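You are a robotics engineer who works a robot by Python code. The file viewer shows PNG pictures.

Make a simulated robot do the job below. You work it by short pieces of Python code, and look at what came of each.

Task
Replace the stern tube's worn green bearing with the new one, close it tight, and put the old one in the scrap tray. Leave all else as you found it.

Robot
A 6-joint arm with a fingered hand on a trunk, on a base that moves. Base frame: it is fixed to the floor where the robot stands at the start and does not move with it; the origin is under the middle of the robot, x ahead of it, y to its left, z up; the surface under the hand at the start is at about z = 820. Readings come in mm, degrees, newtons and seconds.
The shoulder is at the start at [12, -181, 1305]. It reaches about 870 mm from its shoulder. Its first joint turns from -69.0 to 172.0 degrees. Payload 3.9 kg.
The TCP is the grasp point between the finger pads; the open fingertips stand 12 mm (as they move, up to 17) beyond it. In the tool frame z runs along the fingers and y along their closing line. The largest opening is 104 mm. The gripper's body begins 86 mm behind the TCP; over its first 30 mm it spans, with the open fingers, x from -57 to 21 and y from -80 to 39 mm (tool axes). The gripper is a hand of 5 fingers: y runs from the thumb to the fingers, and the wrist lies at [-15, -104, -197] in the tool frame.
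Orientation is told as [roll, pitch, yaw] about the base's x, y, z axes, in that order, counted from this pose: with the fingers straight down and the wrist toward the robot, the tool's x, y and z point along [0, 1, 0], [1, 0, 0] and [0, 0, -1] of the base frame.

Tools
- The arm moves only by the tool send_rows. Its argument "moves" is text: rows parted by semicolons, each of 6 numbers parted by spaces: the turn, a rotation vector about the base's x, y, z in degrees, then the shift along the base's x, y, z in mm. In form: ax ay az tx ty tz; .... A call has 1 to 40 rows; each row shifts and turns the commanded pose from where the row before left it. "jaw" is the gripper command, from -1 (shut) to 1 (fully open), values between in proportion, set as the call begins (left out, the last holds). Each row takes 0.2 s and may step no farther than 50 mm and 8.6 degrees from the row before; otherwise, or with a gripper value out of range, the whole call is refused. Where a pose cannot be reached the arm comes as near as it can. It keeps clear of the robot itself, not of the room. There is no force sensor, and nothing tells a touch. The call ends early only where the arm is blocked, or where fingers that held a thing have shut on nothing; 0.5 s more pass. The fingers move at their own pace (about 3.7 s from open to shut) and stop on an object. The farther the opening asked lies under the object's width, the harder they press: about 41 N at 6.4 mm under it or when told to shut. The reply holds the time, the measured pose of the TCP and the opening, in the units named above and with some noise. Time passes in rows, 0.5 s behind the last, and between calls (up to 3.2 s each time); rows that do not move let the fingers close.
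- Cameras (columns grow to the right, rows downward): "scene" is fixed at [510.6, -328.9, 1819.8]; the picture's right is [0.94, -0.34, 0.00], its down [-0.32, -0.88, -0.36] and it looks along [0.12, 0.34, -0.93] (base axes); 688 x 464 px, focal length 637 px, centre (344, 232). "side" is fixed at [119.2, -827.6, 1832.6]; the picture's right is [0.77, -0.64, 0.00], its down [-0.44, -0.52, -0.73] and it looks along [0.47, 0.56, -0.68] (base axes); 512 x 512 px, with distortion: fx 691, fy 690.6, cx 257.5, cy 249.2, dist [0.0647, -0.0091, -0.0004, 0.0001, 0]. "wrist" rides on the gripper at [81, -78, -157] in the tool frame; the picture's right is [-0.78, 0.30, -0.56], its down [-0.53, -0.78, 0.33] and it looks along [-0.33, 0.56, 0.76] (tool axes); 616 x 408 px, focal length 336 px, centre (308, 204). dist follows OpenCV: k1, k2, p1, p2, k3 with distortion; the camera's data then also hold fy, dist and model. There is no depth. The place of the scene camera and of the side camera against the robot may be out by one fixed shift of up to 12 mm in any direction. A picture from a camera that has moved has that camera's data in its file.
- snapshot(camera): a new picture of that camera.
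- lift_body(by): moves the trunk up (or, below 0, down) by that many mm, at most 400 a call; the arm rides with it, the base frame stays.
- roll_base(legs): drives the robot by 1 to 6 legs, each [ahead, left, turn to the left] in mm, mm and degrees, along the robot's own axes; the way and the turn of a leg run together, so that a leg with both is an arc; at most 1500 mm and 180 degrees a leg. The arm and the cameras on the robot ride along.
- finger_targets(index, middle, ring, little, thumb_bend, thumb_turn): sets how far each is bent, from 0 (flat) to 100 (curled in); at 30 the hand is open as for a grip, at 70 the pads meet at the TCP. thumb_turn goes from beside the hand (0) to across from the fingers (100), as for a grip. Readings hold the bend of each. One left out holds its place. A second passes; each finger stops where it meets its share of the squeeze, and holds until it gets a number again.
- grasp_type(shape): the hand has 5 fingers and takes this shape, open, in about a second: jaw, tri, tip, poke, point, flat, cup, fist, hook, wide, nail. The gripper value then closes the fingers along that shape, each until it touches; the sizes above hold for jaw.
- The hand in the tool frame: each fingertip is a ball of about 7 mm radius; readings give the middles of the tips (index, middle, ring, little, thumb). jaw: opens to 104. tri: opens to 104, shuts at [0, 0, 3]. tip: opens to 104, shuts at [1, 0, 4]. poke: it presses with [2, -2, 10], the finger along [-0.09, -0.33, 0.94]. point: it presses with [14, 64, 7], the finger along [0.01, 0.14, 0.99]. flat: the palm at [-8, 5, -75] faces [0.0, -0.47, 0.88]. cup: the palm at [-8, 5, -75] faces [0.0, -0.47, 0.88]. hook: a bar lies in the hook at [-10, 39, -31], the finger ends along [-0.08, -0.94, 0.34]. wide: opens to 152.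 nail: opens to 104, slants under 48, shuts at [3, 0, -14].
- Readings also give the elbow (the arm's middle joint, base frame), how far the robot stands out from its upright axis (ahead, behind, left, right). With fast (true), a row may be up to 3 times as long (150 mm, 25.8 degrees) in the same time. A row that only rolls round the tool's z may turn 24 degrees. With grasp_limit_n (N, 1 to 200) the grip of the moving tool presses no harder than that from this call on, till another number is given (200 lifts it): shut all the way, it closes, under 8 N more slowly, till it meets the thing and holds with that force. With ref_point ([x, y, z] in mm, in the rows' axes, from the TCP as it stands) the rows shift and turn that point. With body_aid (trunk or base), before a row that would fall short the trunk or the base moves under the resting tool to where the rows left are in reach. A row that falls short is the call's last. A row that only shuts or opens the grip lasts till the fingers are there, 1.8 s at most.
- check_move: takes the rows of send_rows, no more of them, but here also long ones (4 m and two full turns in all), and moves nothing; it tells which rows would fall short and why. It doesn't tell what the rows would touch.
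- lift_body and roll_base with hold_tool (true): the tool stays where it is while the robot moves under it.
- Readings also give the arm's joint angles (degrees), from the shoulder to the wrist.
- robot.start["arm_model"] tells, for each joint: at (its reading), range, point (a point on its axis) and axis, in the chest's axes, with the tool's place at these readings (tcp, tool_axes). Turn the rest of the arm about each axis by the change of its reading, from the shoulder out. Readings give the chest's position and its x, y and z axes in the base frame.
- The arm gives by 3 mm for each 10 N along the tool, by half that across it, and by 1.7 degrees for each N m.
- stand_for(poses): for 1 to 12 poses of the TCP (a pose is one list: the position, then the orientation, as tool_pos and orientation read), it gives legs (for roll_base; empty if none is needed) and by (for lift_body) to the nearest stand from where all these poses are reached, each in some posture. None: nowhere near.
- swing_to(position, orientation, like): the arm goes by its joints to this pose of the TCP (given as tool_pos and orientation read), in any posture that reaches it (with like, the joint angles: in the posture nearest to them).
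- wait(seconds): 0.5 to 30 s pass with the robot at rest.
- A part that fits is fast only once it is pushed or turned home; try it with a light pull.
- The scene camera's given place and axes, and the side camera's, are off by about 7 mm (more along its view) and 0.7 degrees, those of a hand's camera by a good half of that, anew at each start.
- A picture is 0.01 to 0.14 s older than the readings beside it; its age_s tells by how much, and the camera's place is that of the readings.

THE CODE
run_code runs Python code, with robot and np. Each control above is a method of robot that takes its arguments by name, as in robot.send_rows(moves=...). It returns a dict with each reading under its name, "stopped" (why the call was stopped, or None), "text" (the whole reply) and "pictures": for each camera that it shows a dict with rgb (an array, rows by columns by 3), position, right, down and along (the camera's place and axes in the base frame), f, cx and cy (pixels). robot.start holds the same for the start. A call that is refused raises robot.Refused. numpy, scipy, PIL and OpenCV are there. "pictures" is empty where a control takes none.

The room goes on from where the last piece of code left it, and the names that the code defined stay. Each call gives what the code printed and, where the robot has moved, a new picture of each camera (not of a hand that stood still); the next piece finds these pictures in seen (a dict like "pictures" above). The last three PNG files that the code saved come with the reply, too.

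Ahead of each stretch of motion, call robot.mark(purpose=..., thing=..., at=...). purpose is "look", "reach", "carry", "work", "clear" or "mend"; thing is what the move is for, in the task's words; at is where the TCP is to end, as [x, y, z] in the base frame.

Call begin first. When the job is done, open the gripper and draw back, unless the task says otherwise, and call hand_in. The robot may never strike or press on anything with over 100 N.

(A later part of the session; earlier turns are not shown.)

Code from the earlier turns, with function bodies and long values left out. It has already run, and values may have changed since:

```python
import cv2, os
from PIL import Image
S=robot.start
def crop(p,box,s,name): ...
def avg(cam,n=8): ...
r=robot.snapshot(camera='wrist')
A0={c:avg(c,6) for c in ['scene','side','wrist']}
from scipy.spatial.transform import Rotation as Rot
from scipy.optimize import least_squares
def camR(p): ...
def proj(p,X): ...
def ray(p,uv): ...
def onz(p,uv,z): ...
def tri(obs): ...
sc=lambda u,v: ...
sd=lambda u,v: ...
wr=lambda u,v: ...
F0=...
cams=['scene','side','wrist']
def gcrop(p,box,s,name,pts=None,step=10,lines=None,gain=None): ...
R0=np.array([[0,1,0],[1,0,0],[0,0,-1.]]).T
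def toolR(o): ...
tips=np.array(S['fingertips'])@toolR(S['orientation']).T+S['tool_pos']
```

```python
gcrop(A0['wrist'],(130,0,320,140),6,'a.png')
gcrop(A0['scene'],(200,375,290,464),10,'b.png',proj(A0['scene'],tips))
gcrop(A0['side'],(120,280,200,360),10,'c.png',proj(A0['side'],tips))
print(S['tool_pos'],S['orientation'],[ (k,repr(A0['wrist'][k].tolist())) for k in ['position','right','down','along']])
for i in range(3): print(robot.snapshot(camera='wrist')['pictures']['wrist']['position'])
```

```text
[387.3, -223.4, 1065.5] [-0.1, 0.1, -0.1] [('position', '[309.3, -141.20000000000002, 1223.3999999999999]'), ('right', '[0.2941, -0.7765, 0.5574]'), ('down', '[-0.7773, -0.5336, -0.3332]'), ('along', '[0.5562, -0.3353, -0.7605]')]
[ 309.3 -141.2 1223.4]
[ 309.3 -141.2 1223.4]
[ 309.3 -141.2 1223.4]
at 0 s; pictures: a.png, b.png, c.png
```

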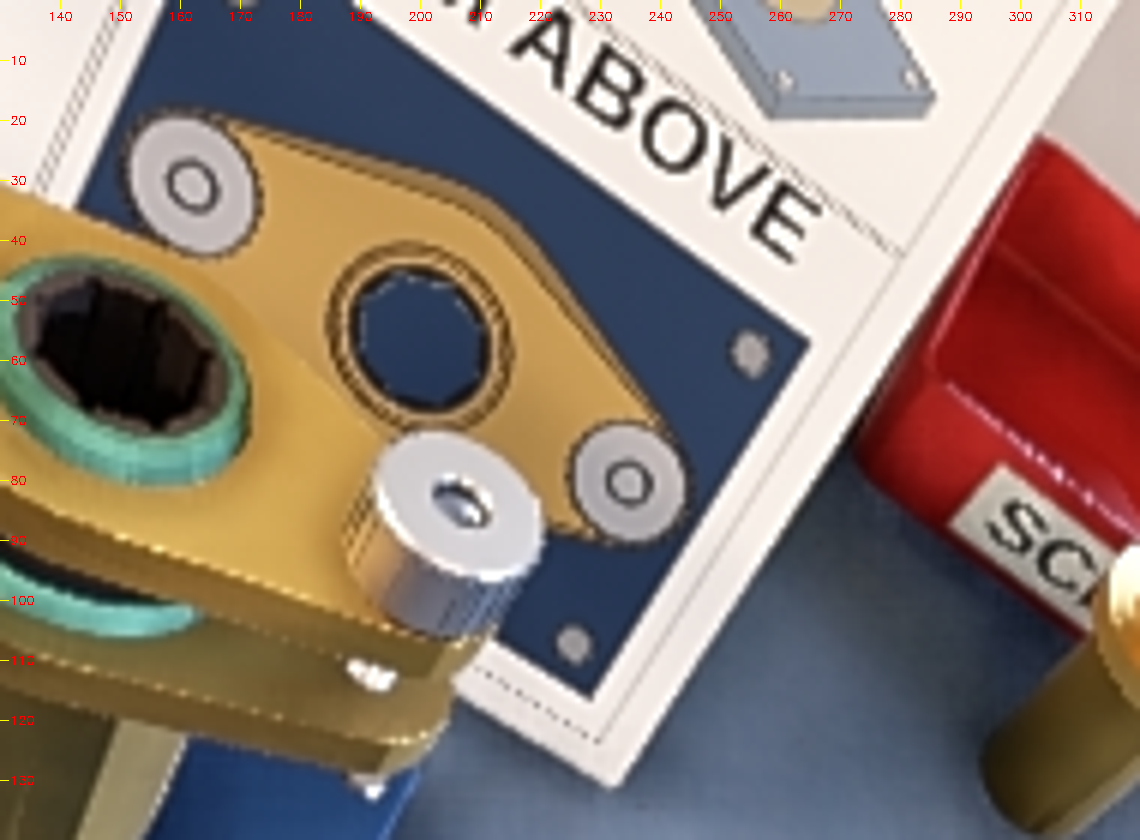

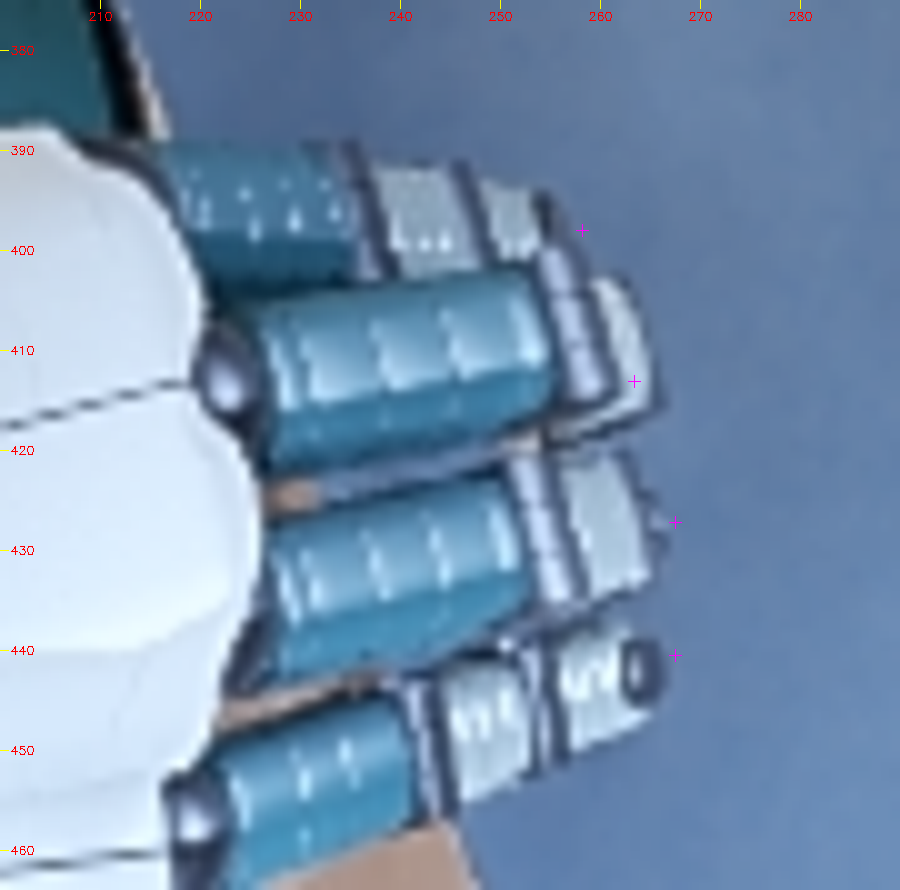

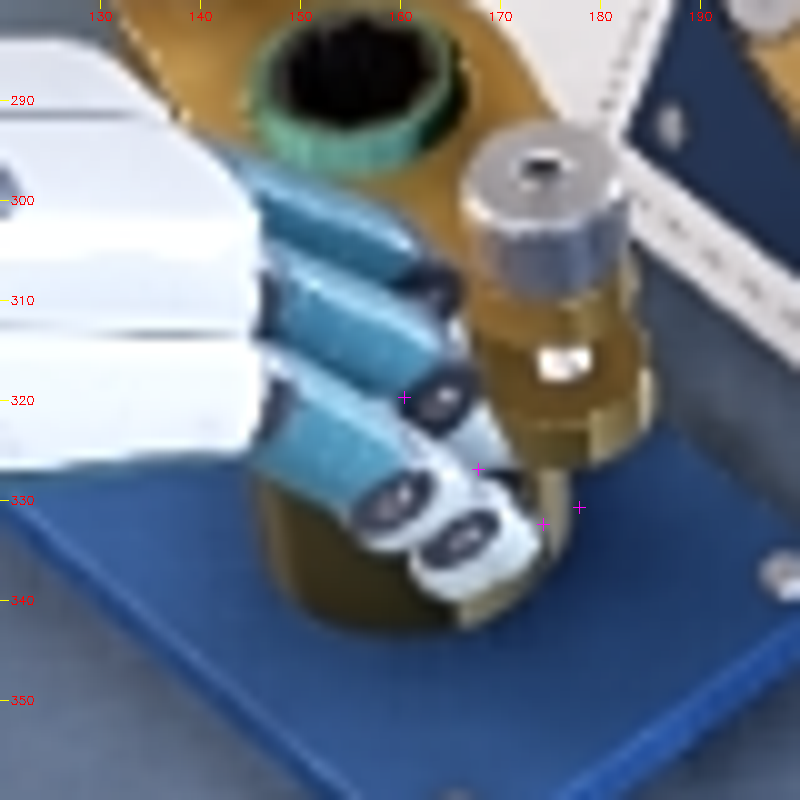

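```python
OBS=[] # (view name, landmark, uv, sigma)
VIEWS={'scene':A0['scene'],'side':A0['side'],'w0':A0['wrist']}
for k,v in F0.items():
    for c,uv in zip(['scene','side','w0'],v):
        if uv: OBS.append((c,k,uv,0.4 if k!='cornNR' else 1))
sc=lambda u,v:(320+u/6,200+v/6); sd=lambda u,v:(170+u/7,180+v/7); wr=lambda u,v:(130+u/6,v/6)
F1={'pL':(sc(237,275),sd(185,681),wr(193,186)),'pR':(sc(417,626),sd(438,872),wr(629,483)),
'pTR':(sc(514,587),sd(511,760),wr(751,353)),'pBR':(sc(353,720),sd(408,1011),wr(573,644)),
'pTL':(sc(297,171),sd(213,543),None),'pBL':(sc(153,323),sd(119,787),None),
'bdBR':(sc(354,850),sd(452,1145),wr(613,790)),'bdTR':(sc(1103,264),sd(862,131),None),
'cTR':(sc(556,603),sd(552,750),wr(811,343)),'cBR':(sc(353,769),sd(421,1060),wr(592,700)),
'newtop':((430+255/6,260+657/6),(280+226/8,250+498/8),(260+643/8,10+684/8)),
'bdBL':((260+44/4,500/4),(90+48/5,100+683/5),None),
'tabFR':((649.5,373),(439,309),None),
}
for k,v in F1.items():
    for c,uv in zip(['scene','side','w0'],v):
        if uv: OBS.append((c,k,uv,0.3 if k[0]=='p' else (1.2 if k in('tabFR','bdBL') else 0.6)))
FIX=[('w0',tips[0],(318.5,183.5),1.2),('w0',tips[1],(337,197.5),1.2),('w0',tips[2],(358.5,206.5),1.2),('w0',tips[4],(262,373.5),2),
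     ('scene',tips[3],(261.5,443),1.5),('side',tips[3],(169.5,334.5),1.5)]
def adj(p,d):
    q=dict(p); R=camR(p); q['position']=np.array(p['position'])+R@d[:3]
    R=R@Rot.from_rotvec(np.radians(d[3:6])).as_matrix(); q['right'],q['down'],q['along']=R.T; return q
CAL={'scene':np.zeros(6),'side':np.zeros(6),'wrist':np.zeros(6)}
LM={}
def extra(L):
    r=[(L['nutL'][2]-L['nutR'][2])/0.3,(L['boltNR'][2]-L['boltFR'][2])/0.2,(L['boltNR'][2]-L['boltNL'][2])/0.2,(L['bdBR'][2]-822)/6,
       (L['pL'][2]-L['pR'][2])/.2,(L['pTL'][2]-L['pTR'][2])/.2,(L['pBL'][2]-L['pBR'][2])/.2,(L['bdBL'][2]-L['bdBR'][2])/.5,(L['tabFR'][2]+2-L['bdBR'][2])/2]
    r+=list(((L['nutL']+L['nutR'])/2-L['brg'])[:2]/0.4)
    r+=list(((L['nutL']+L['nutR'])/2-(L['boltFR']+L['boltNL'])/2)[:2]/0.3)
    return r
def BA(verbose=True):
    names=sorted({o[1] for o in OBS}); wv=[v for v in VIEWS if v[0]=='w']
    for n in names:
        if n not in LM: LM[n]=tri([(VIEWS[o[0]],o[2]) for o in OBS if o[1]==n])[0]
    x0=np.r_[CAL['scene'],CAL['side'],CAL['wrist'],np.zeros(6*len(wv)),np.concatenate([LM[n] for n in names])]
    def un(x):
        V={'scene':adj(VIEWS['scene'],x[:6]),'side':adj(VIEWS['side'],x[6:12])}
        for i,v in enumerate(wv): V[v]=adj(VIEWS[v],x[12:18]+x[18+6*i:24+6*i])
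        return V,dict(zip(names,x[18+6*len(wv):].reshape(-1,3)))
    def f(x):
        V,L=un(x); r=[x[:12]/np.tile([7,7,9,.45,.45,.45],2),x[12:18]/[2.2,2.2,3,.25,.25,.25],x[18:18+6*len(wv)]/np.tile([.3,.3,.3,.07,.07,.07],len(wv))]
        for v in V:
            oo=[o for o in OBS if o[0]==v]
            if oo: r.append(((proj(V[v],[L[o[1]] for o in oo])-[o[2] for o in oo])/np.array([o[3] for o in oo])[:,None]).ravel())
        for v,X,uv,s in FIX:
            c=adj(VIEWS[v],x[12:18]) if v[0]=='w' else V[v]
            r.append((proj(c,X)[0]-uv)/s)
        r.append(extra(L)); return np.concatenate(r)
    s=least_squares(f,x0,loss='soft_l1',f_scale=2); x=s.x
    CAL['scene'],CAL['side'],CAL['wrist']=x[:6],x[6:12],x[12:18]
    V,L=un(x); LM.update(L)
    sg=np.sqrt(np.diag(np.linalg.inv(s.jac.T@s.jac)))
    if verbose:
        print('cost',2*s.cost,len(s.fun)-len(x)); print(CAL,sg[12:18])
        for n,e in zip(names,sg[18+6*len(wv):].reshape(-1,3)): print(n,L[n],e)
        for o in OBS:
            e=proj(V[o[0]],L[o[1]])[0]-o[2]
            if np.abs(e).max()>2.5*o[3]: print('  outlier',o[:2],e)
    return V
V=BA()
```

```text
cost 22.127827789150913 71
{'scene': array([ 2.62,  1.65, 16.72, -0.12,  0.34,  0.43]), 'side': array([ 3.83, -3.35, -1.85,  0.1 ,  0.42, -0.11]), 'wrist': array([ 2.38,  1.97, -1.07,  0.01, -0.01,  0.09])} [0.75 0.85 1.41 0.18 0.16 0.19]
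bdBL [597.49 257.39 819.77] [3.12 4.03 2.98]
bdBR [ 635.24 -166.19  819.75] [2.15 1.35 2.94]
bdTR [ 786.19 -151.32 1082.85] [3.07 1.93 2.97]
boltFR [ 588.22 -118.87  831.11] [1.8  1.21 2.63]
boltNL [496.91  -6.82 831.12] [1.52 1.63 2.63]
boltNR [ 508.5  -126.49  831.12] [1.45 1.13 2.63]
brg [542.57 -62.55 952.21] [1.58 1.29 1.89]
cBR [ 639.84 -149.7   837.09] [2.21 1.37 2.98]
cTR [ 689.11 -144.87  920.64] [2.38 1.38 2.41]
cornNR [ 501.24 -136.26  829.61] [1.8  1.43 3.67]
newtop [ 727.71 -263.13  924.27] [2.53 1.45 2.4 ]
nutL [537.5  -10.8  964.43] [1.66 1.56 1.77]
nutR [ 547.57 -114.77  964.46] [1.54 1.07 1.76]
pBL [633.08 -21.56 844.98] [2.18 1.75 2.63]
pBR [ 643.62 -139.25  844.98] [2.09 1.27 2.62]
pL [653.58 -28.03 879.08] [2.24 1.68 2.42]
pR [ 662.52 -129.67  879.09] [2.17 1.3  2.42]
pTL [672.43 -18.34 913.52] [2.31 1.76 2.22]
pTR [ 682.56 -135.92  913.52] [2.24 1.3  2.21]
tabFR [1004.86 -355.09  817.4 ] [4.83 2.87 3.47]
at 0 s; pictures: none, as the robot has not moved
```

```python
def circ(c,r,z=None,n=60):
    t=np.linspace(0,2*np.pi,n); return np.c_[c[0]+r*np.cos(t),c[1]+r*np.sin(t),np.full(n,c[2] if z is None else z)]
C=(LM['nutL']+LM['nutR'])/2
zt=LM['nutL'][2]
mod=[circ(LM['nutL'],14),circ(LM['nutR'],14),circ(LM['nutL'],14,zt-18),circ(LM['nutR'],14,zt-18),circ(C,19,zt-18),circ(C,28,zt-38),circ(LM['nutL'],4,zt-38),circ(LM['nutR'],4,zt-38),circ(C,28,828)]
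N=LM['newtop']
modn=[circ(N,19,N[2]-1),circ(N,19,820),circ(N,28,N[2]-24),circ(N,28,N[2]-28)]
gcrop(V['w0'],(30,0,240,200),6,'a.png',lines=[proj(V['w0'],m) for m in mod])
i1=gcrop(V['w0'],(280,70,360,150),8,None,lines=[proj(V['w0'],m) for m in modn])
i2=gcrop(V['side'],(270,290,350,370),8,None,lines=[proj(V['side'],m) for m in modn])
i3=gcrop(V['scene'],(430,335,510,415),8,None,lines=[proj(V['scene'],m) for m in modn])
Image.fromarray(np.hstack([i1,i2,i3])).save('b.png')
# rectify the board
o=LM['bdBR']; ex=(LM['bdBR']-LM['bdBL']); W=np.linalg.norm(ex); ex/=W; ey=LM['bdTR']-o; H=np.linalg.norm(ey); ey/=H
print(W,H,ex,ey)
s=3.5
uu,vv=np.meshgrid(np.arange(int(W*s))/s,np.arange(int(H*s))/s)
X=o+(uu[...,None]-W)*ex+(H-vv[...,None])*ey
ims=[]
for c in ['scene','side']:
    m=proj(V[c],X.reshape(-1,3)).reshape(*uu.shape,2).astype(np.float32)-0.5
    ims.append(cv2.remap(V[c]['rgb'],m[...,0],m[...,1],cv2.INTER_CUBIC))
Image.fromarray((np.mean(ims,0)).astype(np.uint8)).save('c.png')
```

```text
425.2638352741579 303.6918049464658 [ 0.09 -1.   -0.  ] [0.5  0.05 0.87]
at 0 s; pictures: a.png, b.png, c.png
```

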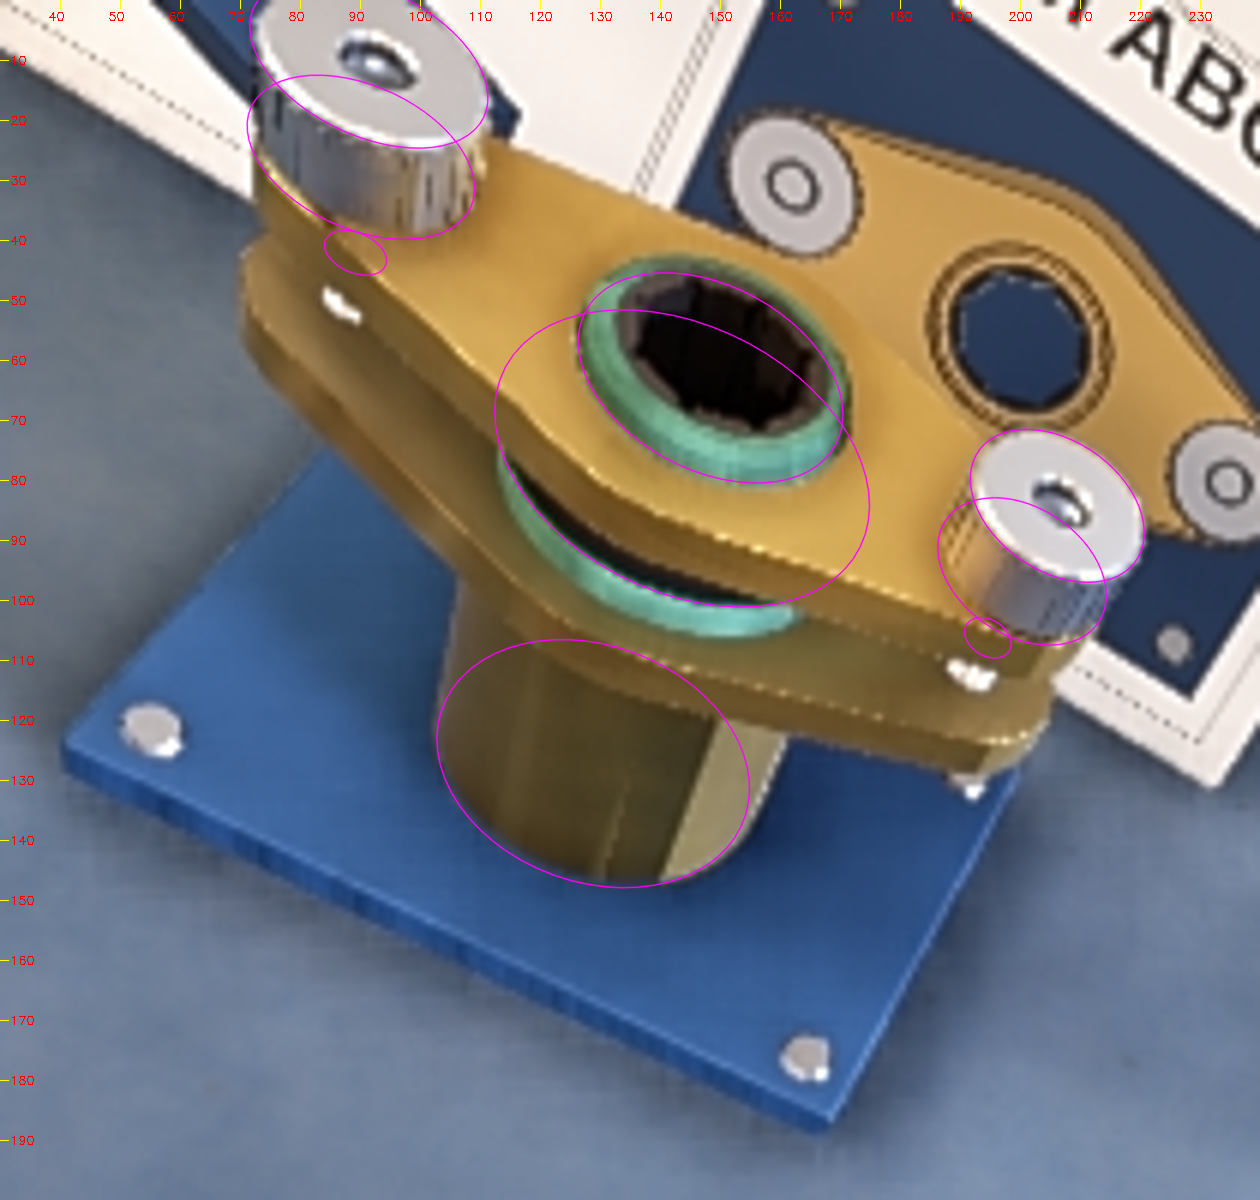

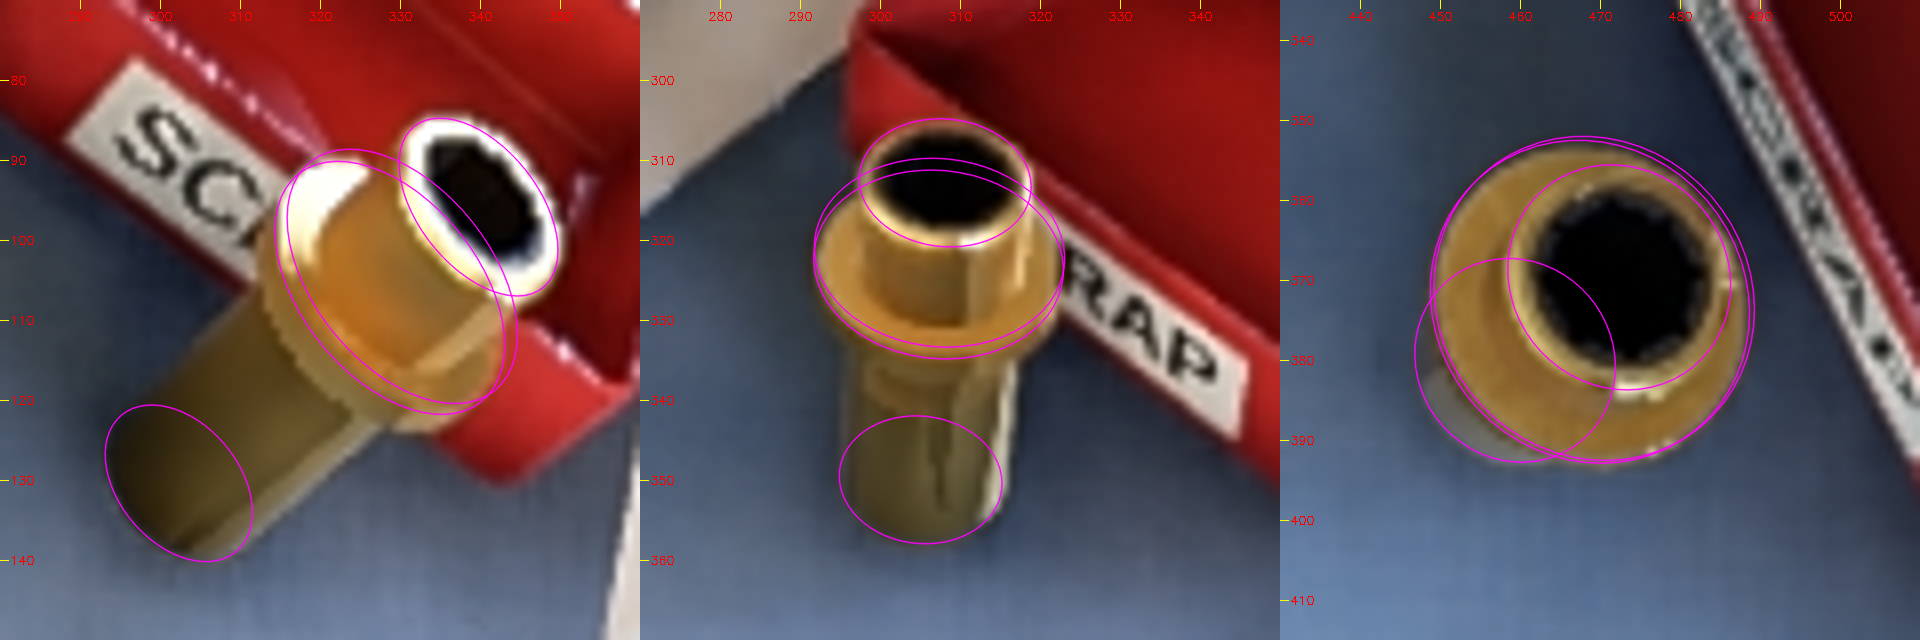

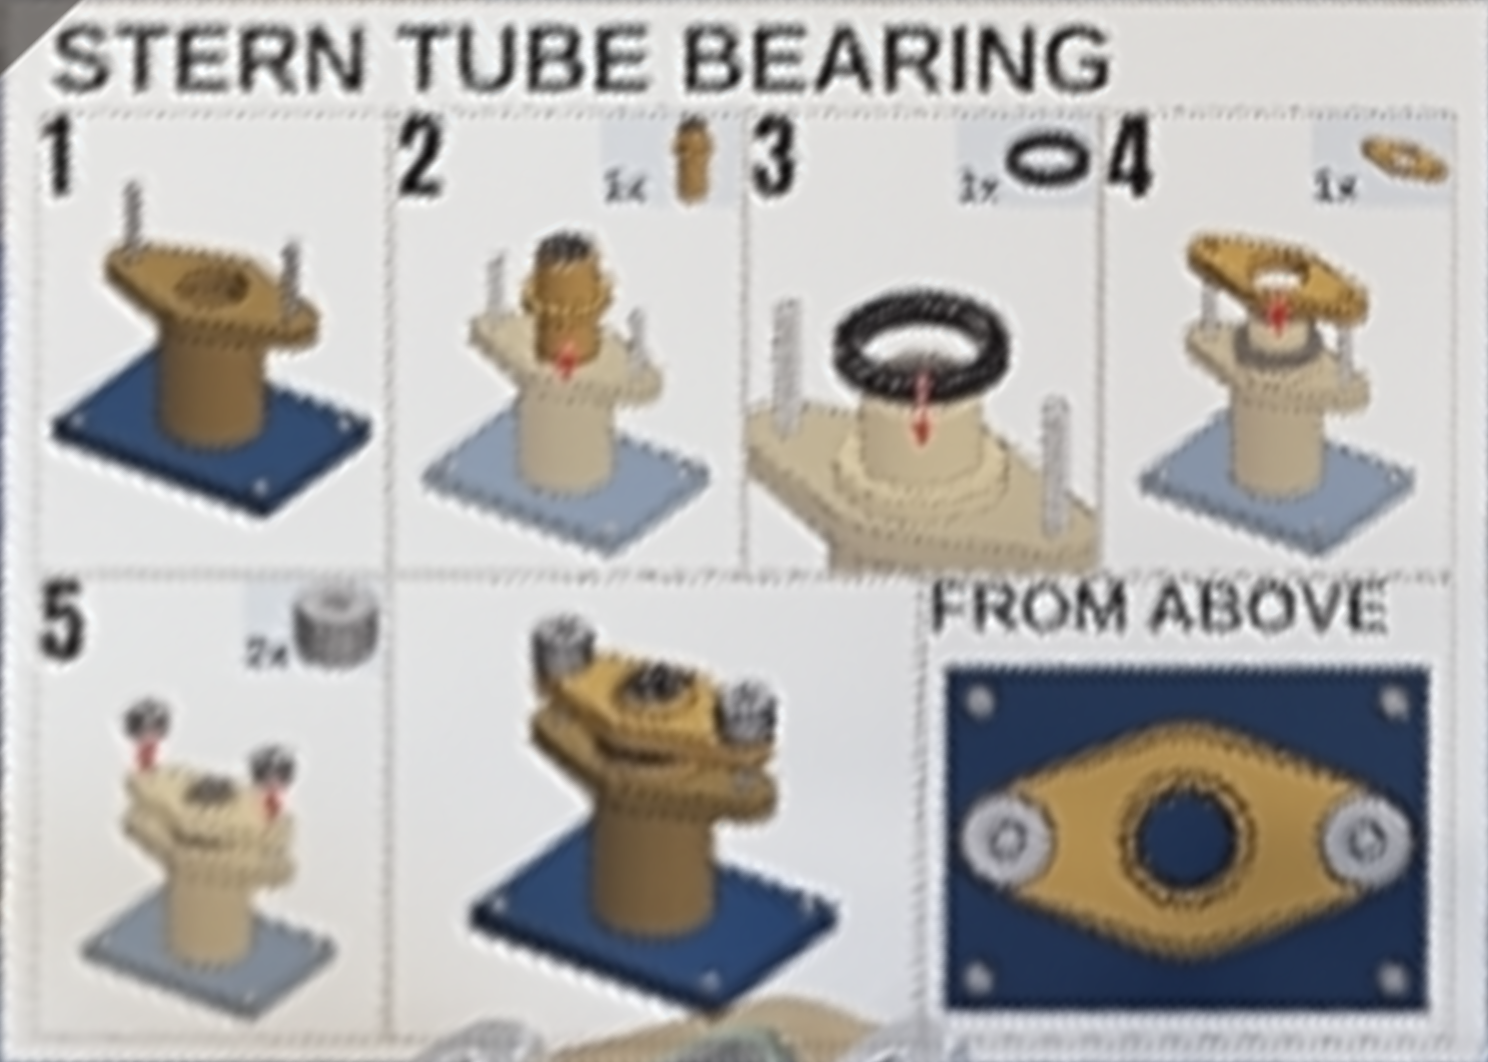

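```python
AM=S['arm_model']
def fk(q,rd=S,allp=False):
    T=np.eye(3); t=np.zeros(3); pts=[]
    for i in range(7):
        a=np.array(AM['axis'][i]); p=np.array(AM['point'][i]); pts.append(T@p+t)
        if not a.any(): continue
        Ri=Rot.from_rotvec(a/np.linalg.norm(a)*np.radians(q[i]-AM['at'][i])).as_matrix()
        t=t+T@(p-Ri@p); T=T@Ri
    Cc=np.array(rd['chest axes']).T; c=np.array(rd['chest position'])
    P=Cc@(T@AM['tcp']+t)+c; R=Cc@T@np.array(AM['tool_axes']).T
    if allp: return P,R,np.array(pts)@Cc.T+c
    return P,R
idx=[0,1,3,4,5,6]; lo=np.array(AM['range'])[idx,0]; hi=np.array(AM['range'])[idx,1]
def ik(P,R,q0,rd=S):
    def f(x):
        q=np.zeros(7); q[idx]=x; p,r=fk(q,rd); return np.r_[p-P,300*Rot.from_matrix(r@R.T).as_rotvec()]
    s=least_squares(f,np.clip(np.array(q0)[idx],lo+.01,hi-.01),bounds=(lo,hi)); q=np.zeros(7); q[idx]=s.x
    return q,np.linalg.norm(s.fun)
def sweep(P,rd=S,step=15,pr=True):
    out=[]
    for sgn in(1,-1):
        q=rd['joint angles']
        for y in range(0,270,step):
            q,e=ik(P,toolR([0,0,sgn*y]),q,rd)
            if e>1: break
            out.append((sgn*y,q.round(0),fk(q,rd,True)[2][3].round(0)))
    out.sort(key=lambda a:a[0])
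    if pr:
        for o_ in out: print(*o_)
    return (out[0][0],out[-1][0]) if out else None
for n in ['nutR','nutL','newtop']: print(n); sweep(LM[n]-[0,0,3])
tr=[onz(V['scene'],(430+u/6,260+v/6),865) for u,v in[(275,265),(705,85),(1045,695),(590,895)]]
print(np.array(tr))
print(tri([(V['scene'],(430+595/6,260+888/6)),(V['side'],(280+650/8,250+722/8)),(V['w0'],(260+780/8,10+866/8))]))
print(sweep(np.mean(tr,0)+[0,0,50],pr=False))
```

```text
nutR
nutL
newtop
[[ 787.29 -171.67  865.  ]
 [ 910.42 -166.91  865.  ]
 [ 917.58 -333.88  865.  ]
 [ 793.42 -337.7   865.  ]]
(array([ 796.2 , -336.  ,  862.09]), [array([-0.2, -0.5]), array([0.1, 0.1]), array([0.2, 0.1])])
None
at 0 s; pictures: none, as the robot has not moved
```

```python
print(fk(S['joint angles']),toolR(S['orientation']))
print(ik(LM['nutR'],toolR([0,0,0]),S['joint angles']))
print(ik(np.array(S['tool_pos'])+10,toolR([0,0,0]),S['joint angles']))
d=LM['nutR']-S['tool_pos']
print(robot.check_move(moves=f"0 0 0 {d[0]} {d[1]} {d[2]}")['text'])
```

```text
(array([ 385.12, -219.82, 1067.21]), array([[-0.,  1.,  0.],
       [ 1.,  0., -0.],
       [-0.,  0., -1.]])) [[ 0.  1. -0.]
 [ 1. -0. -0.]
 [-0. -0. -1.]]
(array([  23.2 ,   10.91,    0.  ,  101.2 , -164.  ,   85.82, -172.  ]), np.float64(50.78430148485153))
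(array([  20.47,   41.17,    0.  ,  130.56, -139.48,  104.28, -153.79]), np.float64(7.155975300361167e-14))
would fall short: row 1 (row 1: joint 4, 6 at its end (1 is at the shoulder); short by 100.0 mm and 1.0 degrees; no clear posture reaches the last pose from here; it does with the base 71.0 mm ahead and 71.0 to the left; it does with the tool turned by [11.0, 11.0, 0.0] degrees about the base axes; with body_aid the robot looks for a place from which the rows are in reach)
fingertips at the last pose, as now bent (base frame): [[604.0, -108.0, 963.0], [605.0, -125.0, 962.0], [605.0, -142.0, 966.0], [603.0, -157.0, 985.0], [487.0, -114.0, 964.0]]
at 0 s; pictures: scene, wrist, side
```

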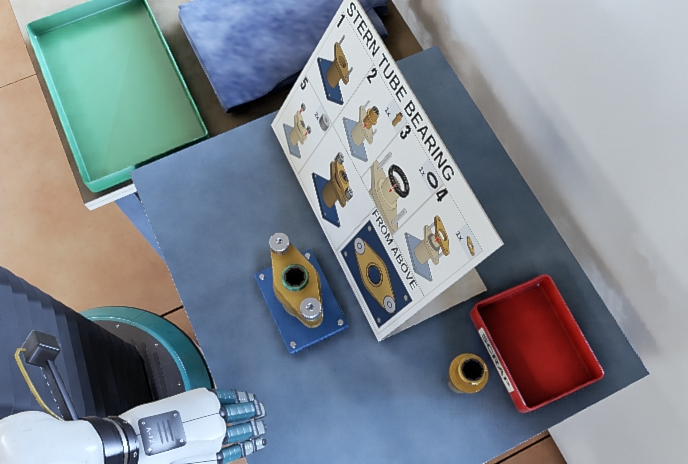

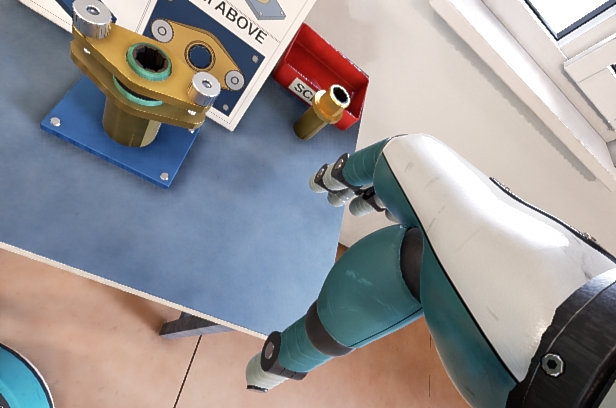

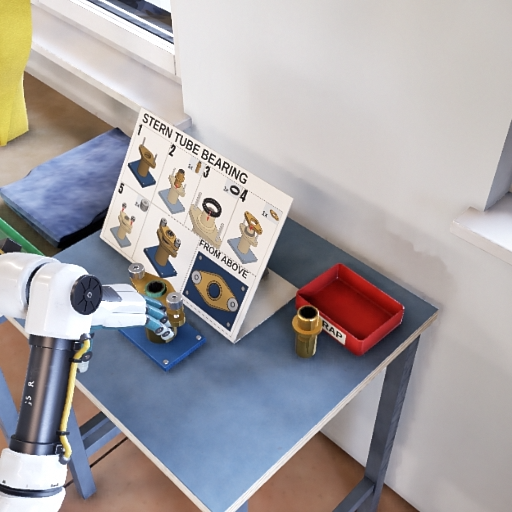

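```python
AX=[np.array(a)/max(np.linalg.norm(a),1e-9) for a in AM['axis']]; PT=np.array(AM['point']); AT=np.array(AM['at'])
KK=[np.array([[0,-a[2],a[1]],[a[2],0,-a[0]],[-a[1],a[0],0]]) for a in AX]; K2=[k@k for k in KK]
TA=np.array(AM['tool_axes']).T; TC=np.array(AM['tcp']); I3=np.eye(3)
def fkJ(x):
    T=I3; t=np.zeros(3); ps=[];as_=[]
    for xi,i in zip(x,idx):
        ps.append(T@PT[i]+t); as_.append(T@AX[i]); th=np.radians(xi-AT[i])
        Ri=I3+np.sin(th)*KK[i]+(1-np.cos(th))*K2[i]; t=t+T@(PT[i]-Ri@PT[i]); T=T@Ri
    P=T@TC+t; ps=np.array(ps); as_=np.array(as_)
    return P,T@TA,np.vstack([np.cross(as_,P-ps).T,200*as_.T]),ps
def ik2(P,R,x,cp,Cc=I3,it=40,lim=True):
    P=Cc.T@(np.array(P)-cp); R=Cc.T@R; x=np.array(x,float)
    for _ in range(it):
        p,r,J,ps=fkJ(x); e=np.r_[P-p,200*cv2.Rodrigues(R@r.T)[0].ravel()]
        if np.linalg.norm(e)<0.3: return x,True,ps@Cc.T+cp
        dx=np.degrees(np.linalg.solve(J.T@J+25*np.eye(6),J.T@e)); m=np.abs(dx).max()
        x=x+dx*min(1,25/m)
        if lim: x=np.clip(x,lo,hi)
    return x,False,ps@Cc.T+cp
rng=np.random.default_rng(0)
def allik(P,R,cp,n=25):
    out=[]
    for _ in range(n):
        x,ok,ps=ik2(P,R,rng.uniform(lo,hi),cp,lim=False)
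        x=(x+180)%360-180
        if ok and (x>=lo).all() and (x<=hi).all() and not any(np.abs(x-o[0]).max()<3 for o in out): out.append((x,ps))
    return sorted(out,key=lambda o:o[0][4])
cp0=np.array(S['chest position'])
for n in ['nutR','nutL']:
    print(n)
    for y in range(-180,180,20):
        print(y,[(o[0].round().astype(int).tolist(),o[1][2].round().astype(int).tolist()) for o in allik(LM[n],toolR([0,0,y]),cp0)])
tc=[onz(V['scene'],uv,820) for uv in[(132,171),(215,385),(437,46),(649,373),(490,461)]]+[onz(V['side'],(222,518),820),onz(V['w0'],(0,242),820),onz(V['w0'],(265,334),820)]
print(np.array(tc))
```

```text
nutR
-180 []
-160 []
-140 [([77, -8, 3, 158, 112, -34], [338, -135, 1261])]
-120 []
-100 []
-80 [([36, -18, 84, 125, 109, -115], [221, -82, 1067])]
-60 [([30, -17, 94, 131, 101, -134], [195, -87, 1044])]
-40 [([26, -12, 100, 145, 95, -150], [179, -111, 1027])]
-20 [([24, -5, 102, 163, 91, -165], [174, -151, 1016])]
0 [([25, -20, 96, -20, -83, -2], [169, -68, 1035])]
20 [([26, -14, 98, -2, -89, -18], [181, -102, 1030]), ([26, 7, 94, -161, 85, 163], [184, -224, 1025])]
40 [([29, -8, 95, 15, -95, -33], [198, -137, 1034]), ([30, 10, 85, -147, 86, 144], [200, -241, 1038])]
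60 [([34, -3, 89, 29, -101, -47], [221, -163, 1047]), ([35, 11, 75, -138, 91, 123], [222, -245, 1056])]
80 [([40, -1, 80, 37, -108, -64], [247, -174, 1071]), ([41, 10, 62, -135, 98, 103], [249, -240, 1081])]
100 [([47, -2, 67, 40, -114, -82], [275, -173, 1102]), ([49, 9, 49, -137, 106, 82], [278, -231, 1113])]
120 [([58, 7, 32, -145, 111, 61], [306, -219, 1156])]
140 []
160 []
nutL
-180 []
-160 []
-140 []
-120 [([75, -20, 7, 151, 111, -43], [320, -68, 1253])]
-100 []
-80 []
-60 []
-40 []
-20 []
0 []
20 []
40 [([28, -5, 89, -163, 87, 145], [195, -150, 1029])]
60 [([33, -20, 88, 13, -98, -48], [206, -71, 1059]), ([33, -3, 79, -151, 91, 127], [219, -166, 1046])]
80 [([39, -16, 79, 24, -105, -62], [234, -92, 1075]), ([40, -2, 67, -145, 97, 108], [246, -171, 1070])]
100 [([46, -14, 68, 30, -111, -78], [263, -101, 1102]), ([47, -2, 53, -144, 103, 89], [275, -168, 1102])]
120 [([56, -4, 36, -148, 108, 69], [303, -161, 1146])]
140 [([69, -15, 22, 26, -112, -119], [320, -93, 1216]), ([74, -15, 11, 27, -107, -122], [327, -94, 1246])]
160 []
[[ 346.13  253.46  820.  ]
 [ 378.14 -141.24  820.  ]
 [ 937.89  308.89  820.  ]
 [1003.12 -354.34  820.  ]
 [ 722.11 -384.56  820.  ]
 [ 409.55 -417.78  820.  ]
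 [ 369.45  -45.33  820.  ]
 [ 399.44 -329.73  820.  ]]
at 0 s; pictures: none, as the robot has not moved
```

```python
def yawrange(P,cp,branch,step=10,mg=3,h=0,tilt=None):
    Cc=Rot.from_euler('z',h,degrees=True).as_matrix()
    x0=np.array([25,15,95,0,-85,-10.]) if branch=='B' else np.array([20,30,110,-150,95,-160.])
    x0,ok,_=ik2(P,toolR([0,0,h]),x0,cp,Cc,lim=False,it=60)
    if not ok: return None
    res={}
    for sgn in(1,-1):
        x=x0
        for y in range(0,200,step):
            x,ok,ps=ik2(P,toolR([0,0,h+sgn*y]),x,cp,Cc,lim=False)
            if not ok: break
            res[h+sgn*y]=x
    good=[y for y in sorted(res) if (res[y]>=lo+mg).all() and (res[y]<=hi-mg).all()]
    if not good: return None
    runs=np.split(np.array(good),np.where(np.diff(good)>step)[0]+1); r=max(runs,key=len)
    return int(r[0]),int(r[-1]),int(min(res[y][1] for y in r))
for br in 'AB':
  for dz in (45,0):
    print(br,dz)
    for rx in (350,400,450,500,550):
        print(rx,[ (ry,yawrange(np.array([rx,ry,960.]),cp0+[0,0,dz],br)) for ry in (-100,-200,-300,-400,-500)])
```

```text
A 45
350 [(-100, None), (-200, (0, 10, 34)), (-300, (-30, 10, 50)), (-400, None), (-500, None)]
400 [(-100, None), (-200, (0, 0, 28)), (-300, (-20, 0, 45)), (-400, (-50, 0, 53)), (-500, (-70, -20, 58))]
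450 [(-100, None), (-200, None), (-300, (-20, -10, 37)), (-400, (-40, -10, 47)), (-500, (-60, -20, 52))]
500 [(-100, None), (-200, None), (-300, (-10, -10, 33)), (-400, (-30, -20, 42)), (-500, (-50, -30, 46))]
550 [(-100, None), (-200, None), (-300, None), (-400, (-20, -20, 37)), (-500, (-40, -30, 41))]
A 0
350 [(-100, None), (-200, (-10, 10, 33)), (-300, (-40, 20, 49)), (-400, None), (-500, None)]
400 [(-100, None), (-200, (0, 0, 31)), (-300, (-30, 10, 45)), (-400, (-60, 0, 52)), (-500, None)]
450 [(-100, None), (-200, (0, 0, 25)), (-300, (-20, 0, 41)), (-400, (-40, -10, 51)), (-500, (-60, -20, 56))]
500 [(-100, None), (-200, None), (-300, (-20, -10, 33)), (-400, (-40, -20, 42)), (-500, (-50, -30, 49))]
550 [(-100, None), (-200, None), (-300, None), (-400, (-30, -20, 37)), (-500, (-40, -30, 44))]
B 45
350 [(-100, (50, 60, -16)), (-200, (-10, 90, -17)), (-300, (-90, 100, -7)), (-400, None), (-500, None)]
400 [(-100, (40, 70, -17)), (-200, (-20, 90, -18)), (-300, (-90, 90, -6)), (-400, (-90, 90, 12)), (-500, (-110, 90, 25))]
450 [(-100, (30, 80, -18)), (-200, (-40, 80, -19)), (-300, (-100, 90, -5)), (-400, (-100, 90, 9)), (-500, (-120, 80, 20))]
500 [(-100, (20, 90, -18)), (-200, (-100, 90, -18)), (-300, (-110, 90, -4)), (-400, (-120, 100, 7)), (-500, (-140, 60, 17))]
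550 [(-100, (10, 120, -18)), (-200, (-130, 120, -15)), (-300, (-130, 100, -4)), (-400, (-130, 70, 6)), (-500, (-110, 40, 15))]
B 0
350 [(-100, None), (-200, (-10, 90, -19)), (-300, (-80, 10, -7)), (-400, None), (-500, None)]
400 [(-100, (40, 50, -19)), (-200, (-10, 80, -15)), (-300, (-80, 90, -6)), (-400, None), (-500, None)]
450 [(-100, (30, 60, -19)), (-200, (-30, 80, -19)), (-300, (-90, 80, -5)), (-400, (-90, 80, 11)), (-500, (-100, 80, 24))]
500 [(-100, (20, 70, -19)), (-200, (-90, 80, -19)), (-300, (-90, 80, -4)), (-400, (-100, 80, 8)), (-500, (-140, 70, 18))]
550 [(-100, (10, 90, -19)), (-200, (-100, 90, -16)), (-300, (-110, 90, -4)), (-400, (-130, 80, 6)), (-500, (-120, 40, 15))]
at 0 s; pictures: none, as the robot has not moved
```

```python
def chest(bx,by,h,dz): return np.array([bx,by,1303.4+dz])+Rot.from_euler('z',h,degrees=True).apply([-25,-2,0])
def yawok(P,cp,h,mg=3):
    Cc=Rot.from_euler('z',h,degrees=True).as_matrix(); g=[]
    for y in range(-90,91,15):
        x,ok,_=ik2(P,toolR([0,0,y]),[35,15,70,0,-85,-10.],cp,Cc,lim=False)
        if ok and (x>=lo+mg).all() and (x<=hi-mg).all() and x[2]>20: g.append(y)
    return (g[0],g[-1],len(g)) if g else None
for bx,by,h,dz in [(0,0,30,0),(60,0,30,0),(100,0,30,0),(60,-40,35,0),(60,-80,40,0),(80,-80,45,0),(80,-120,50,0),(60,0,35,45),(60,-80,45,45),(100,-150,55,0)]:
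    cp=chest(bx,by,h,dz)
    print((bx,by,h,dz),'R',yawrange(LM['nutR'],cp,'B',h=h),'L',yawrange(LM['nutL'],cp,'B',h=h),'new',yawok([728,-263,915],cp,h),'tray',yawok([830,-255,915],cp,h),'hi',yawok([542,-63,1040],cp,h),'park',[yawok([x,y,828],cp,h) for x,y in[(470,-220),(560,-220),(560,-320),(470,-320)]])
```

```text
(0, 0, 30, 0) R (-50, 120, 9) L (-60, 110, -8) new (-75, 45, 9) tray None hi (-15, 90, 8) park [(-75, 90, 12), (-90, 90, 13), (-90, 90, 13), (-90, 90, 6)]
(60, 0, 30, 0) R None L (-60, 120, -16) new (-90, 75, 12) tray (-60, 30, 7) hi (15, 90, 2) park [(-75, 90, 8), (-90, 90, 13), (-90, 90, 9), (-90, -45, 4)]
(100, 0, 30, 0) R None L (0, 120, -17) new (-90, 90, 13) tray (-75, 45, 9) hi None park [(-75, 0, 6), (-75, 90, 12), (-90, 90, 6), (-90, -45, 4)]
(60, -40, 35, 0) R None L (-55, 125, -16) new (-90, 90, 13) tray (-60, 45, 8) hi (15, 90, 2) park [(-75, 15, 7), (-75, 90, 12), (-90, 90, 6), (-90, -45, 4)]
(60, -80, 40, 0) R None L (-50, 130, -15) new (-90, 90, 12) tray (-60, 45, 8) hi None park [(-60, 30, 7), (-75, 90, 11), (-75, -30, 4), (-75, -30, 4)]
(80, -80, 45, 0) R None L (-45, 145, -12) new (-75, 90, 4) tray (-90, 60, 11) hi None park [(-60, 0, 5), (-60, 0, 5), (-90, -45, 4), (-90, -45, 4)]
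(80, -120, 50, 0) R None L (-30, 150, -11) new (-60, -45, 2) tray (-90, 75, 12) hi None park [(-60, 15, 6), (-60, 15, 6), (-90, -45, 4), (-75, -45, 3)]
(60, 0, 35, 45) R None L (-55, 135, -9) new (-90, 75, 12) tray (-45, 30, 6) hi (-15, 15, 3) park [(-90, 90, 11), (-90, 90, 13), (-90, 90, 10), (-90, -30, 5)]
(60, -80, 45, 45) R None L (-45, 145, -8) new (-90, 90, 12) tray (-60, 45, 8) hi (-15, 15, 3) park [(-75, 45, 9), (-75, 90, 12), (-90, 90, 7), (-90, -30, 5)]
(100, -150, 55, 0) R None L (-25, 155, -12) new (-60, -60, 1) tray (-90, 90, 8) hi None park [(-60, 15, 6), (-60, 15, 6), (-75, -45, 3), (-75, -45, 3)]
at 0 s; pictures: none, as the robot has not moved
```

```python
XB=np.array([26,5,90,0,-85,-10.])
def ikB(P,R,cp,h,x0=XB):
    Cc=Rot.from_euler('z',h,degrees=True).as_matrix()
    p,r,_,_=fkJ(x0); p=Cc@p+cp; r=Cc@r; rv=Rot.from_matrix(R@r.T).as_rotvec(); x=x0
    w=np.array([-15,-104,-197.]); w0=p+r@w; w1=np.array(P)+R@w
    for s in np.linspace(0,1,7)[1:]:
        Rs=Rot.from_rotvec(rv*s).as_matrix()@r
        x,ok,ps=ik2(w0+(w1-w0)*s-Rs@w,Rs,x,cp,Cc,lim=False,it=15)
    return x,ok,ps
def yawok(P,cp,h,mg=2,step=10):
    g=[]
    for y in range(-110,161,step):
        x,ok,_=ikB(P,toolR([0,0,y]),cp,h)
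        if ok and (x>=lo+mg).all() and (x<=hi-mg).all() and x[2]>20: g.append(y)
    if not g: return None
    runs=np.split(np.array(g),np.where(np.diff(g)>step)[0]+1)
    return [(int(r[0]),int(r[-1])) for r in runs]
for bx,by,h,dz in [(0,0,30,45),(30,0,30,45),(0,0,45,45),(20,-40,40,45),(20,40,30,45),(60,80,20,45),(0,40,40,45)]:
    cp=chest(bx,by,h,dz)
    print((bx,by,h,dz),'R',yawok(LM['nutR'],cp,h),'L',yawok(LM['nutL'],cp,h),'new',yawok([728,-263,915],cp,h),'tray',yawok([830,-255,915],cp,h),'hi',yawok([542,-63,1040],cp,h),'park',[yawok([x,y,828],cp,h,step=20) for x,y in[(470,-220),(560,-320)]])
cp=chest(0,0,35,45)
for y in range(-80,141,20):
    x,ok,ps=ikB(LM['nutR'],toolR([0,0,y]),cp,35); x2,ok2,ps2=ikB(LM['nutL'],toolR([0,0,y]),cp,35); print(y,x.round(),ps[2].round(),ok,x2.round(),ps2[2].round(),ok2)
```

```text
(0, 0, 30, 45) R [(-70, 120)] L [(-70, 120)] new [(-70, 40)] tray None hi [(-50, 120)] park [[(-90, 150)], [(-110, 90)]]
(30, 0, 30, 45) R [(-60, 130)] L [(-70, 120)] new [(-90, 60)] tray None hi [(-40, 120)] park [[(-90, 150)], [(-110, 110)]]
(0, 0, 45, 45) R [(-50, -30), (120, 160)] L [(-40, 40), (90, 150)] new [(-90, 60)] tray None hi [(-20, -20), (130, 150)] park [[(-90, -10), (110, 150)], [(-110, -30), (50, 50), (90, 110)]]
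(20, -40, 40, 45) R [(-50, 20), (90, 140)] L [(-60, 130)] new [(-100, 70)] tray [(-30, 10)] hi [(-20, 30), (100, 140)] park [[(-90, 150)], [(-110, 10), (70, 150)]]
(20, 40, 30, 45) R [(-60, 30), (70, 130)] L [(-70, 120)] new [(-80, 50)] tray None hi [(-40, 30), (70, 120)] park [[(-90, 150)], [(-110, 90)]]
(60, 80, 20, 45) R [(-70, 120)] L [(-80, 110)] new [(-90, 50)] tray None hi [(-60, 110)] park [[(-110, 130)], [(-110, 90)]]
(0, 40, 40, 45) R [(-50, -30), (110, 150)] L [(-50, 50), (70, 140)] new [(-80, 40)] tray None hi [(-20, -20), (120, 140)] park [[(-110, -10), (70, 150)], [(-110, -10), (30, 30), (70, 90)]]
-80 [  16.   13.   94.  -25. -121.   98.] [ 255. -136. 1049.] True [  24.   -2.   83.  -40. -119.   99.] [ 244.  -37. 1061.] True
-60 [   9.   15.  103.  -24. -112.   83.] [ 231. -161. 1039.] True [  19.   -3.   92.  -42. -109.   81.] [ 216.  -50. 1046.] True
-40 [   3.   19.  111.  -17. -103.   70.] [ 213. -201. 1039.] True [  13.   -2.  101.  -38. -100.   64.] [ 194.  -71. 1034.] True
-20 [ -5.  27. 117.  -5. -93.  61.] [ 205. -258. 1053.] True [  8.   1. 108. -28. -93.  48.] [ 182. -103. 1027.] True
0 [-13.  40. 121.  10. -79.  55.] [ 213. -330. 1097.] True [  4.   8. 114. -13. -88.  34.] [ 183. -147. 1025.] True
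20 [-23.  58. 122.  24. -59.  50.] [ 241. -393. 1177.] True [  0.  18. 118.   6. -83.  22.] [ 198. -203. 1035.] True
40 [-39.  83. 117.  31. -29.  52.] [ 289. -413. 1279.] False [ -2.  29. 119.  26. -77.   9.] [ 223. -257. 1059.] True
60 [-35.  87. 115.  68. -22.   6.] [ 296. -407. 1276.] False [ -1.  38. 116.  46. -73.  -8.] [ 252. -290. 1088.] True
80 [-17.  74. 108.  92. -47. -38.] [ 299. -398. 1253.] True [  4.  41. 110.  63. -77. -30.] [ 277. -291. 1103.] True
100 [ -2.  62.  99.  94. -73. -61.] [ 303. -364. 1196.] True [ 11.  39. 102.  72. -88. -51.] [ 300. -265. 1105.] True
120 [ 10.  53.  91.  90. -95. -79.] [ 320. -317. 1159.] True [  20.   35.   93.   73. -104.  -71.] [ 321. -225. 1104.] True
140 [  20.   45.   84.   82. -114.  -96.] [ 337. -268. 1139.] True [  27.   29.   85.   69. -118.  -89.] [ 337. -179. 1106.] True
at 0 s; pictures: none, as the robot has not moved
```

```python
for bx,by,h,dz in [(30,-70,36,45),(30,-70,36,0),(40,-120,42,45),(40,-120,42,0),(50,-160,47,45),(60,-200,52,45)]:
    cp=chest(bx,by,h,dz)
    print((bx,by,h,dz),'R',yawok(LM['nutR'],cp,h,step=5),'L',yawok(LM['nutL'],cp,h,step=5),'new',yawok([728,-263,915],cp,h),'tray',yawok([830,-255,915],cp,h),'hi',yawok([542,-63,1060],cp,h),'park',[yawok([x,y,828],cp,h,step=20) for x,y in[(470,-220),(560,-320),(480,80),(480,170)]])
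    print('   ',[ikB(LM['nutR'],toolR([0,0,y]),cp,h)[0].round().astype(int).tolist() for y in (-40,0,40,80,120)])
    print('   ',[ikB(LM['nutL'],toolR([0,0,y]),cp,h)[0].round().astype(int).tolist() for y in (-40,0,40,80,120)])
```

```text
(30, -70, 36, 45) R [(-60, 135)] L [(-65, 130)] new [(-100, 80)] tray [(-30, 20)] hi [(-40, 120)] park [[(-90, 150)], [(-110, 150)], [(-110, -70), (10, 150)], [(50, 150)]]
    [[6, 3, 109, -34, -103, 65], [-5, 16, 122, -7, -88, 40], [-15, 44, 125, 30, -66, 21], [-10, 57, 116, 72, -60, -26], [10, 46, 100, 84, -95, -69]]
    [[15, -14, 96, -50, -98, 65], [7, -8, 111, -28, -86, 29], [4, 8, 119, 10, -85, 1], [8, 25, 114, 47, -87, -28], [20, 24, 98, 64, -106, -65]]
(30, -70, 36, 0) R [(-45, 135)] L [(-55, 125)] new [(-110, 90)] tray [(-40, 30)] hi [(20, 120)] park [[(-70, 150)], [(-90, -10), (70, 150)], [(-90, -90), (30, 130)], [(70, 150)]]
    [[11, 3, 113, -34, -110, 60], [-1, 18, 127, -5, -97, 39], [-16, 56, 130, 35, -65, 32], [-12, 70, 121, 79, -53, -19], [11, 51, 105, 89, -96, -64]]
    [[19, -14, 100, -52, -103, 60], [11, -9, 116, -29, -93, 25], [8, 10, 123, 11, -93, 2], [11, 28, 118, 51, -91, -23], [23, 27, 103, 69, -110, -59]]
(40, -120, 42, 45) R [(-50, 145)] L [(-60, 135)] new [(-110, 100)] tray [(-50, 40)] hi [(-30, 130)] park [[(-70, 150)], [(-90, 150)], [(-110, -70), (10, 150)], [(50, 150)]]
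    [[6, 1, 109, -37, -106, 69], [-5, 12, 123, -13, -91, 43], [-16, 41, 127, 24, -69, 27], [-16, 61, 121, 66, -53, -14], [4, 50, 106, 85, -87, -62]]
    [[16, -13, 94, -51, -101, 71], [7, -10, 110, -33, -87, 34], [3, 6, 119, 4, -85, 5], [6, 24, 116, 43, -85, -23], [18, 25, 101, 64, -102, -59]]
(40, -120, 42, 0) R [(-40, 50), (85, 145)] L [(-50, 130)] new [(-110, 110)] tray [(-60, 50)] hi [(30, 130)] park [[(-70, 70), (110, 150)], [(-70, -10), (90, 150)], [(30, 150)], [(50, 150)]]
    [[10, 2, 113, -38, -112, 63], [-1, 14, 128, -11, -100, 41], [-18, 53, 133, 29, -69, 38], [-29, 90, 125, 73, -30, 0], [5, 57, 110, 92, -86, -58]]
    [[20, -14, 98, -53, -106, 65], [12, -11, 114, -34, -94, 29], [7, 7, 123, 5, -94, 5], [9, 27, 120, 46, -90, -17], [20, 28, 106, 68, -106, -53]]
(50, -160, 47, 45) R [(-45, 150)] L [(-55, 140)] new [(-110, 110)] tray [(-60, 50)] hi [(-20, 140)] park [[(-70, 150)], [(-90, 30), (90, 150)], [(-90, -50), (-10, 150)], [(30, 130)]]
    [[6, 0, 109, -39, -108, 72], [-5, 9, 123, -18, -92, 45], [-17, 37, 129, 19, -72, 31], [-21, 64, 124, 60, -48, -4], [-1, 54, 110, 86, -79, -57]]
    [[17, -13, 92, -51, -104, 75], [8, -10, 108, -36, -88, 38], [3, 4, 119, -1, -85, 8], [5, 23, 117, 39, -84, -18], [16, 27, 104, 63, -99, -55]]
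(60, -200, 52, 45) R [(-40, 155)] L [(-50, 145)] new [(-90, 130)] tray [(-70, 70)] hi [(-20, 140)] park [[(-70, 150)], [(-70, 30), (90, 150)], [(-70, 150)], [(-30, 130)]]
    [[7, 0, 108, -40, -111, 76], [-4, 7, 122, -22, -94, 48], [-17, 34, 130, 14, -76, 33], [-25, 65, 126, 53, -46, 6], [-6, 58, 113, 86, -72, -52]]
    [[19, -12, 90, -50, -106, 80], [9, -10, 107, -38, -89, 43], [4, 3, 118, -4, -85, 12], [4, 23, 117, 36, -83, -14], [14, 28, 105, 63, -96, -51]]
at 0 s; pictures: none, as the robot has not moved
```

```python
RD=S
def show(r):
    global RD
    RD=r
    print('t',r['t'],'pos',r['tool_pos'],'ori',r['orientation'],'w',r['grip_width'],'stop',r['stopped'],'q',r['joint angles'])
    return r
robot.mark(purpose='reach',thing='right gland nut of the stern tube',at=[547,-115,960])
r=show(robot.lift_body(by=45))
r=show(robot.roll_base(legs=[[0,-97,40]]))
print(r['text'])
```

```text
t 1.2 pos [385.8, -224.4, 1109.0] ori [0.0, 0.2, -0.1] w 103.5 stop None q [16.7, 45.5, 0.0, 131.7, -137.2, 100.3, -151.2]
t 3.6 pos [471.1, -11.3, 1111.6] ori [0.0, 0.0, 40.0] w 103.5 stop None q [17.0, 45.2, 0.0, 131.9, -137.3, 100.8, -151.2]
t: 3.6
tool_pos: [471.1, -11.3, 1111.6]
orientation: [0.0, 0.0, 40.0]
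grip_width: 103.5
shape: jaw
bend: [30.0, 30.0, 30.0, 30.0, 30.0, 97.0]
fingertips: [[6.7, 58.3, 2.8], [-11.4, 59.0, 3.3], [-28.1, 59.0, 0.6], [-43.5, 56.4, -18.7], [0.1, -59.2, 2.5]]
joint angles: [17.0, 45.2, 0.0, 131.9, -137.3, 100.8, -151.2]
elbow: [384.0, -337.4, 1132.8]
trunk travel left (down, up): [-452.0, 5.0]
robot x, y, heading: [32.8, -90.4, 39.8]
stands out: [461.0, 303.0, 289.0, 499.0]
chest position: [11.2, -110.9, 1348.7]
chest axes: [[0.7655, 0.6434, -0.0004], [-0.6434, 0.7655, 0.0029], [0.0021, -0.0019, 1.0]]
at 4 s; pictures: scene, wrist, side
```

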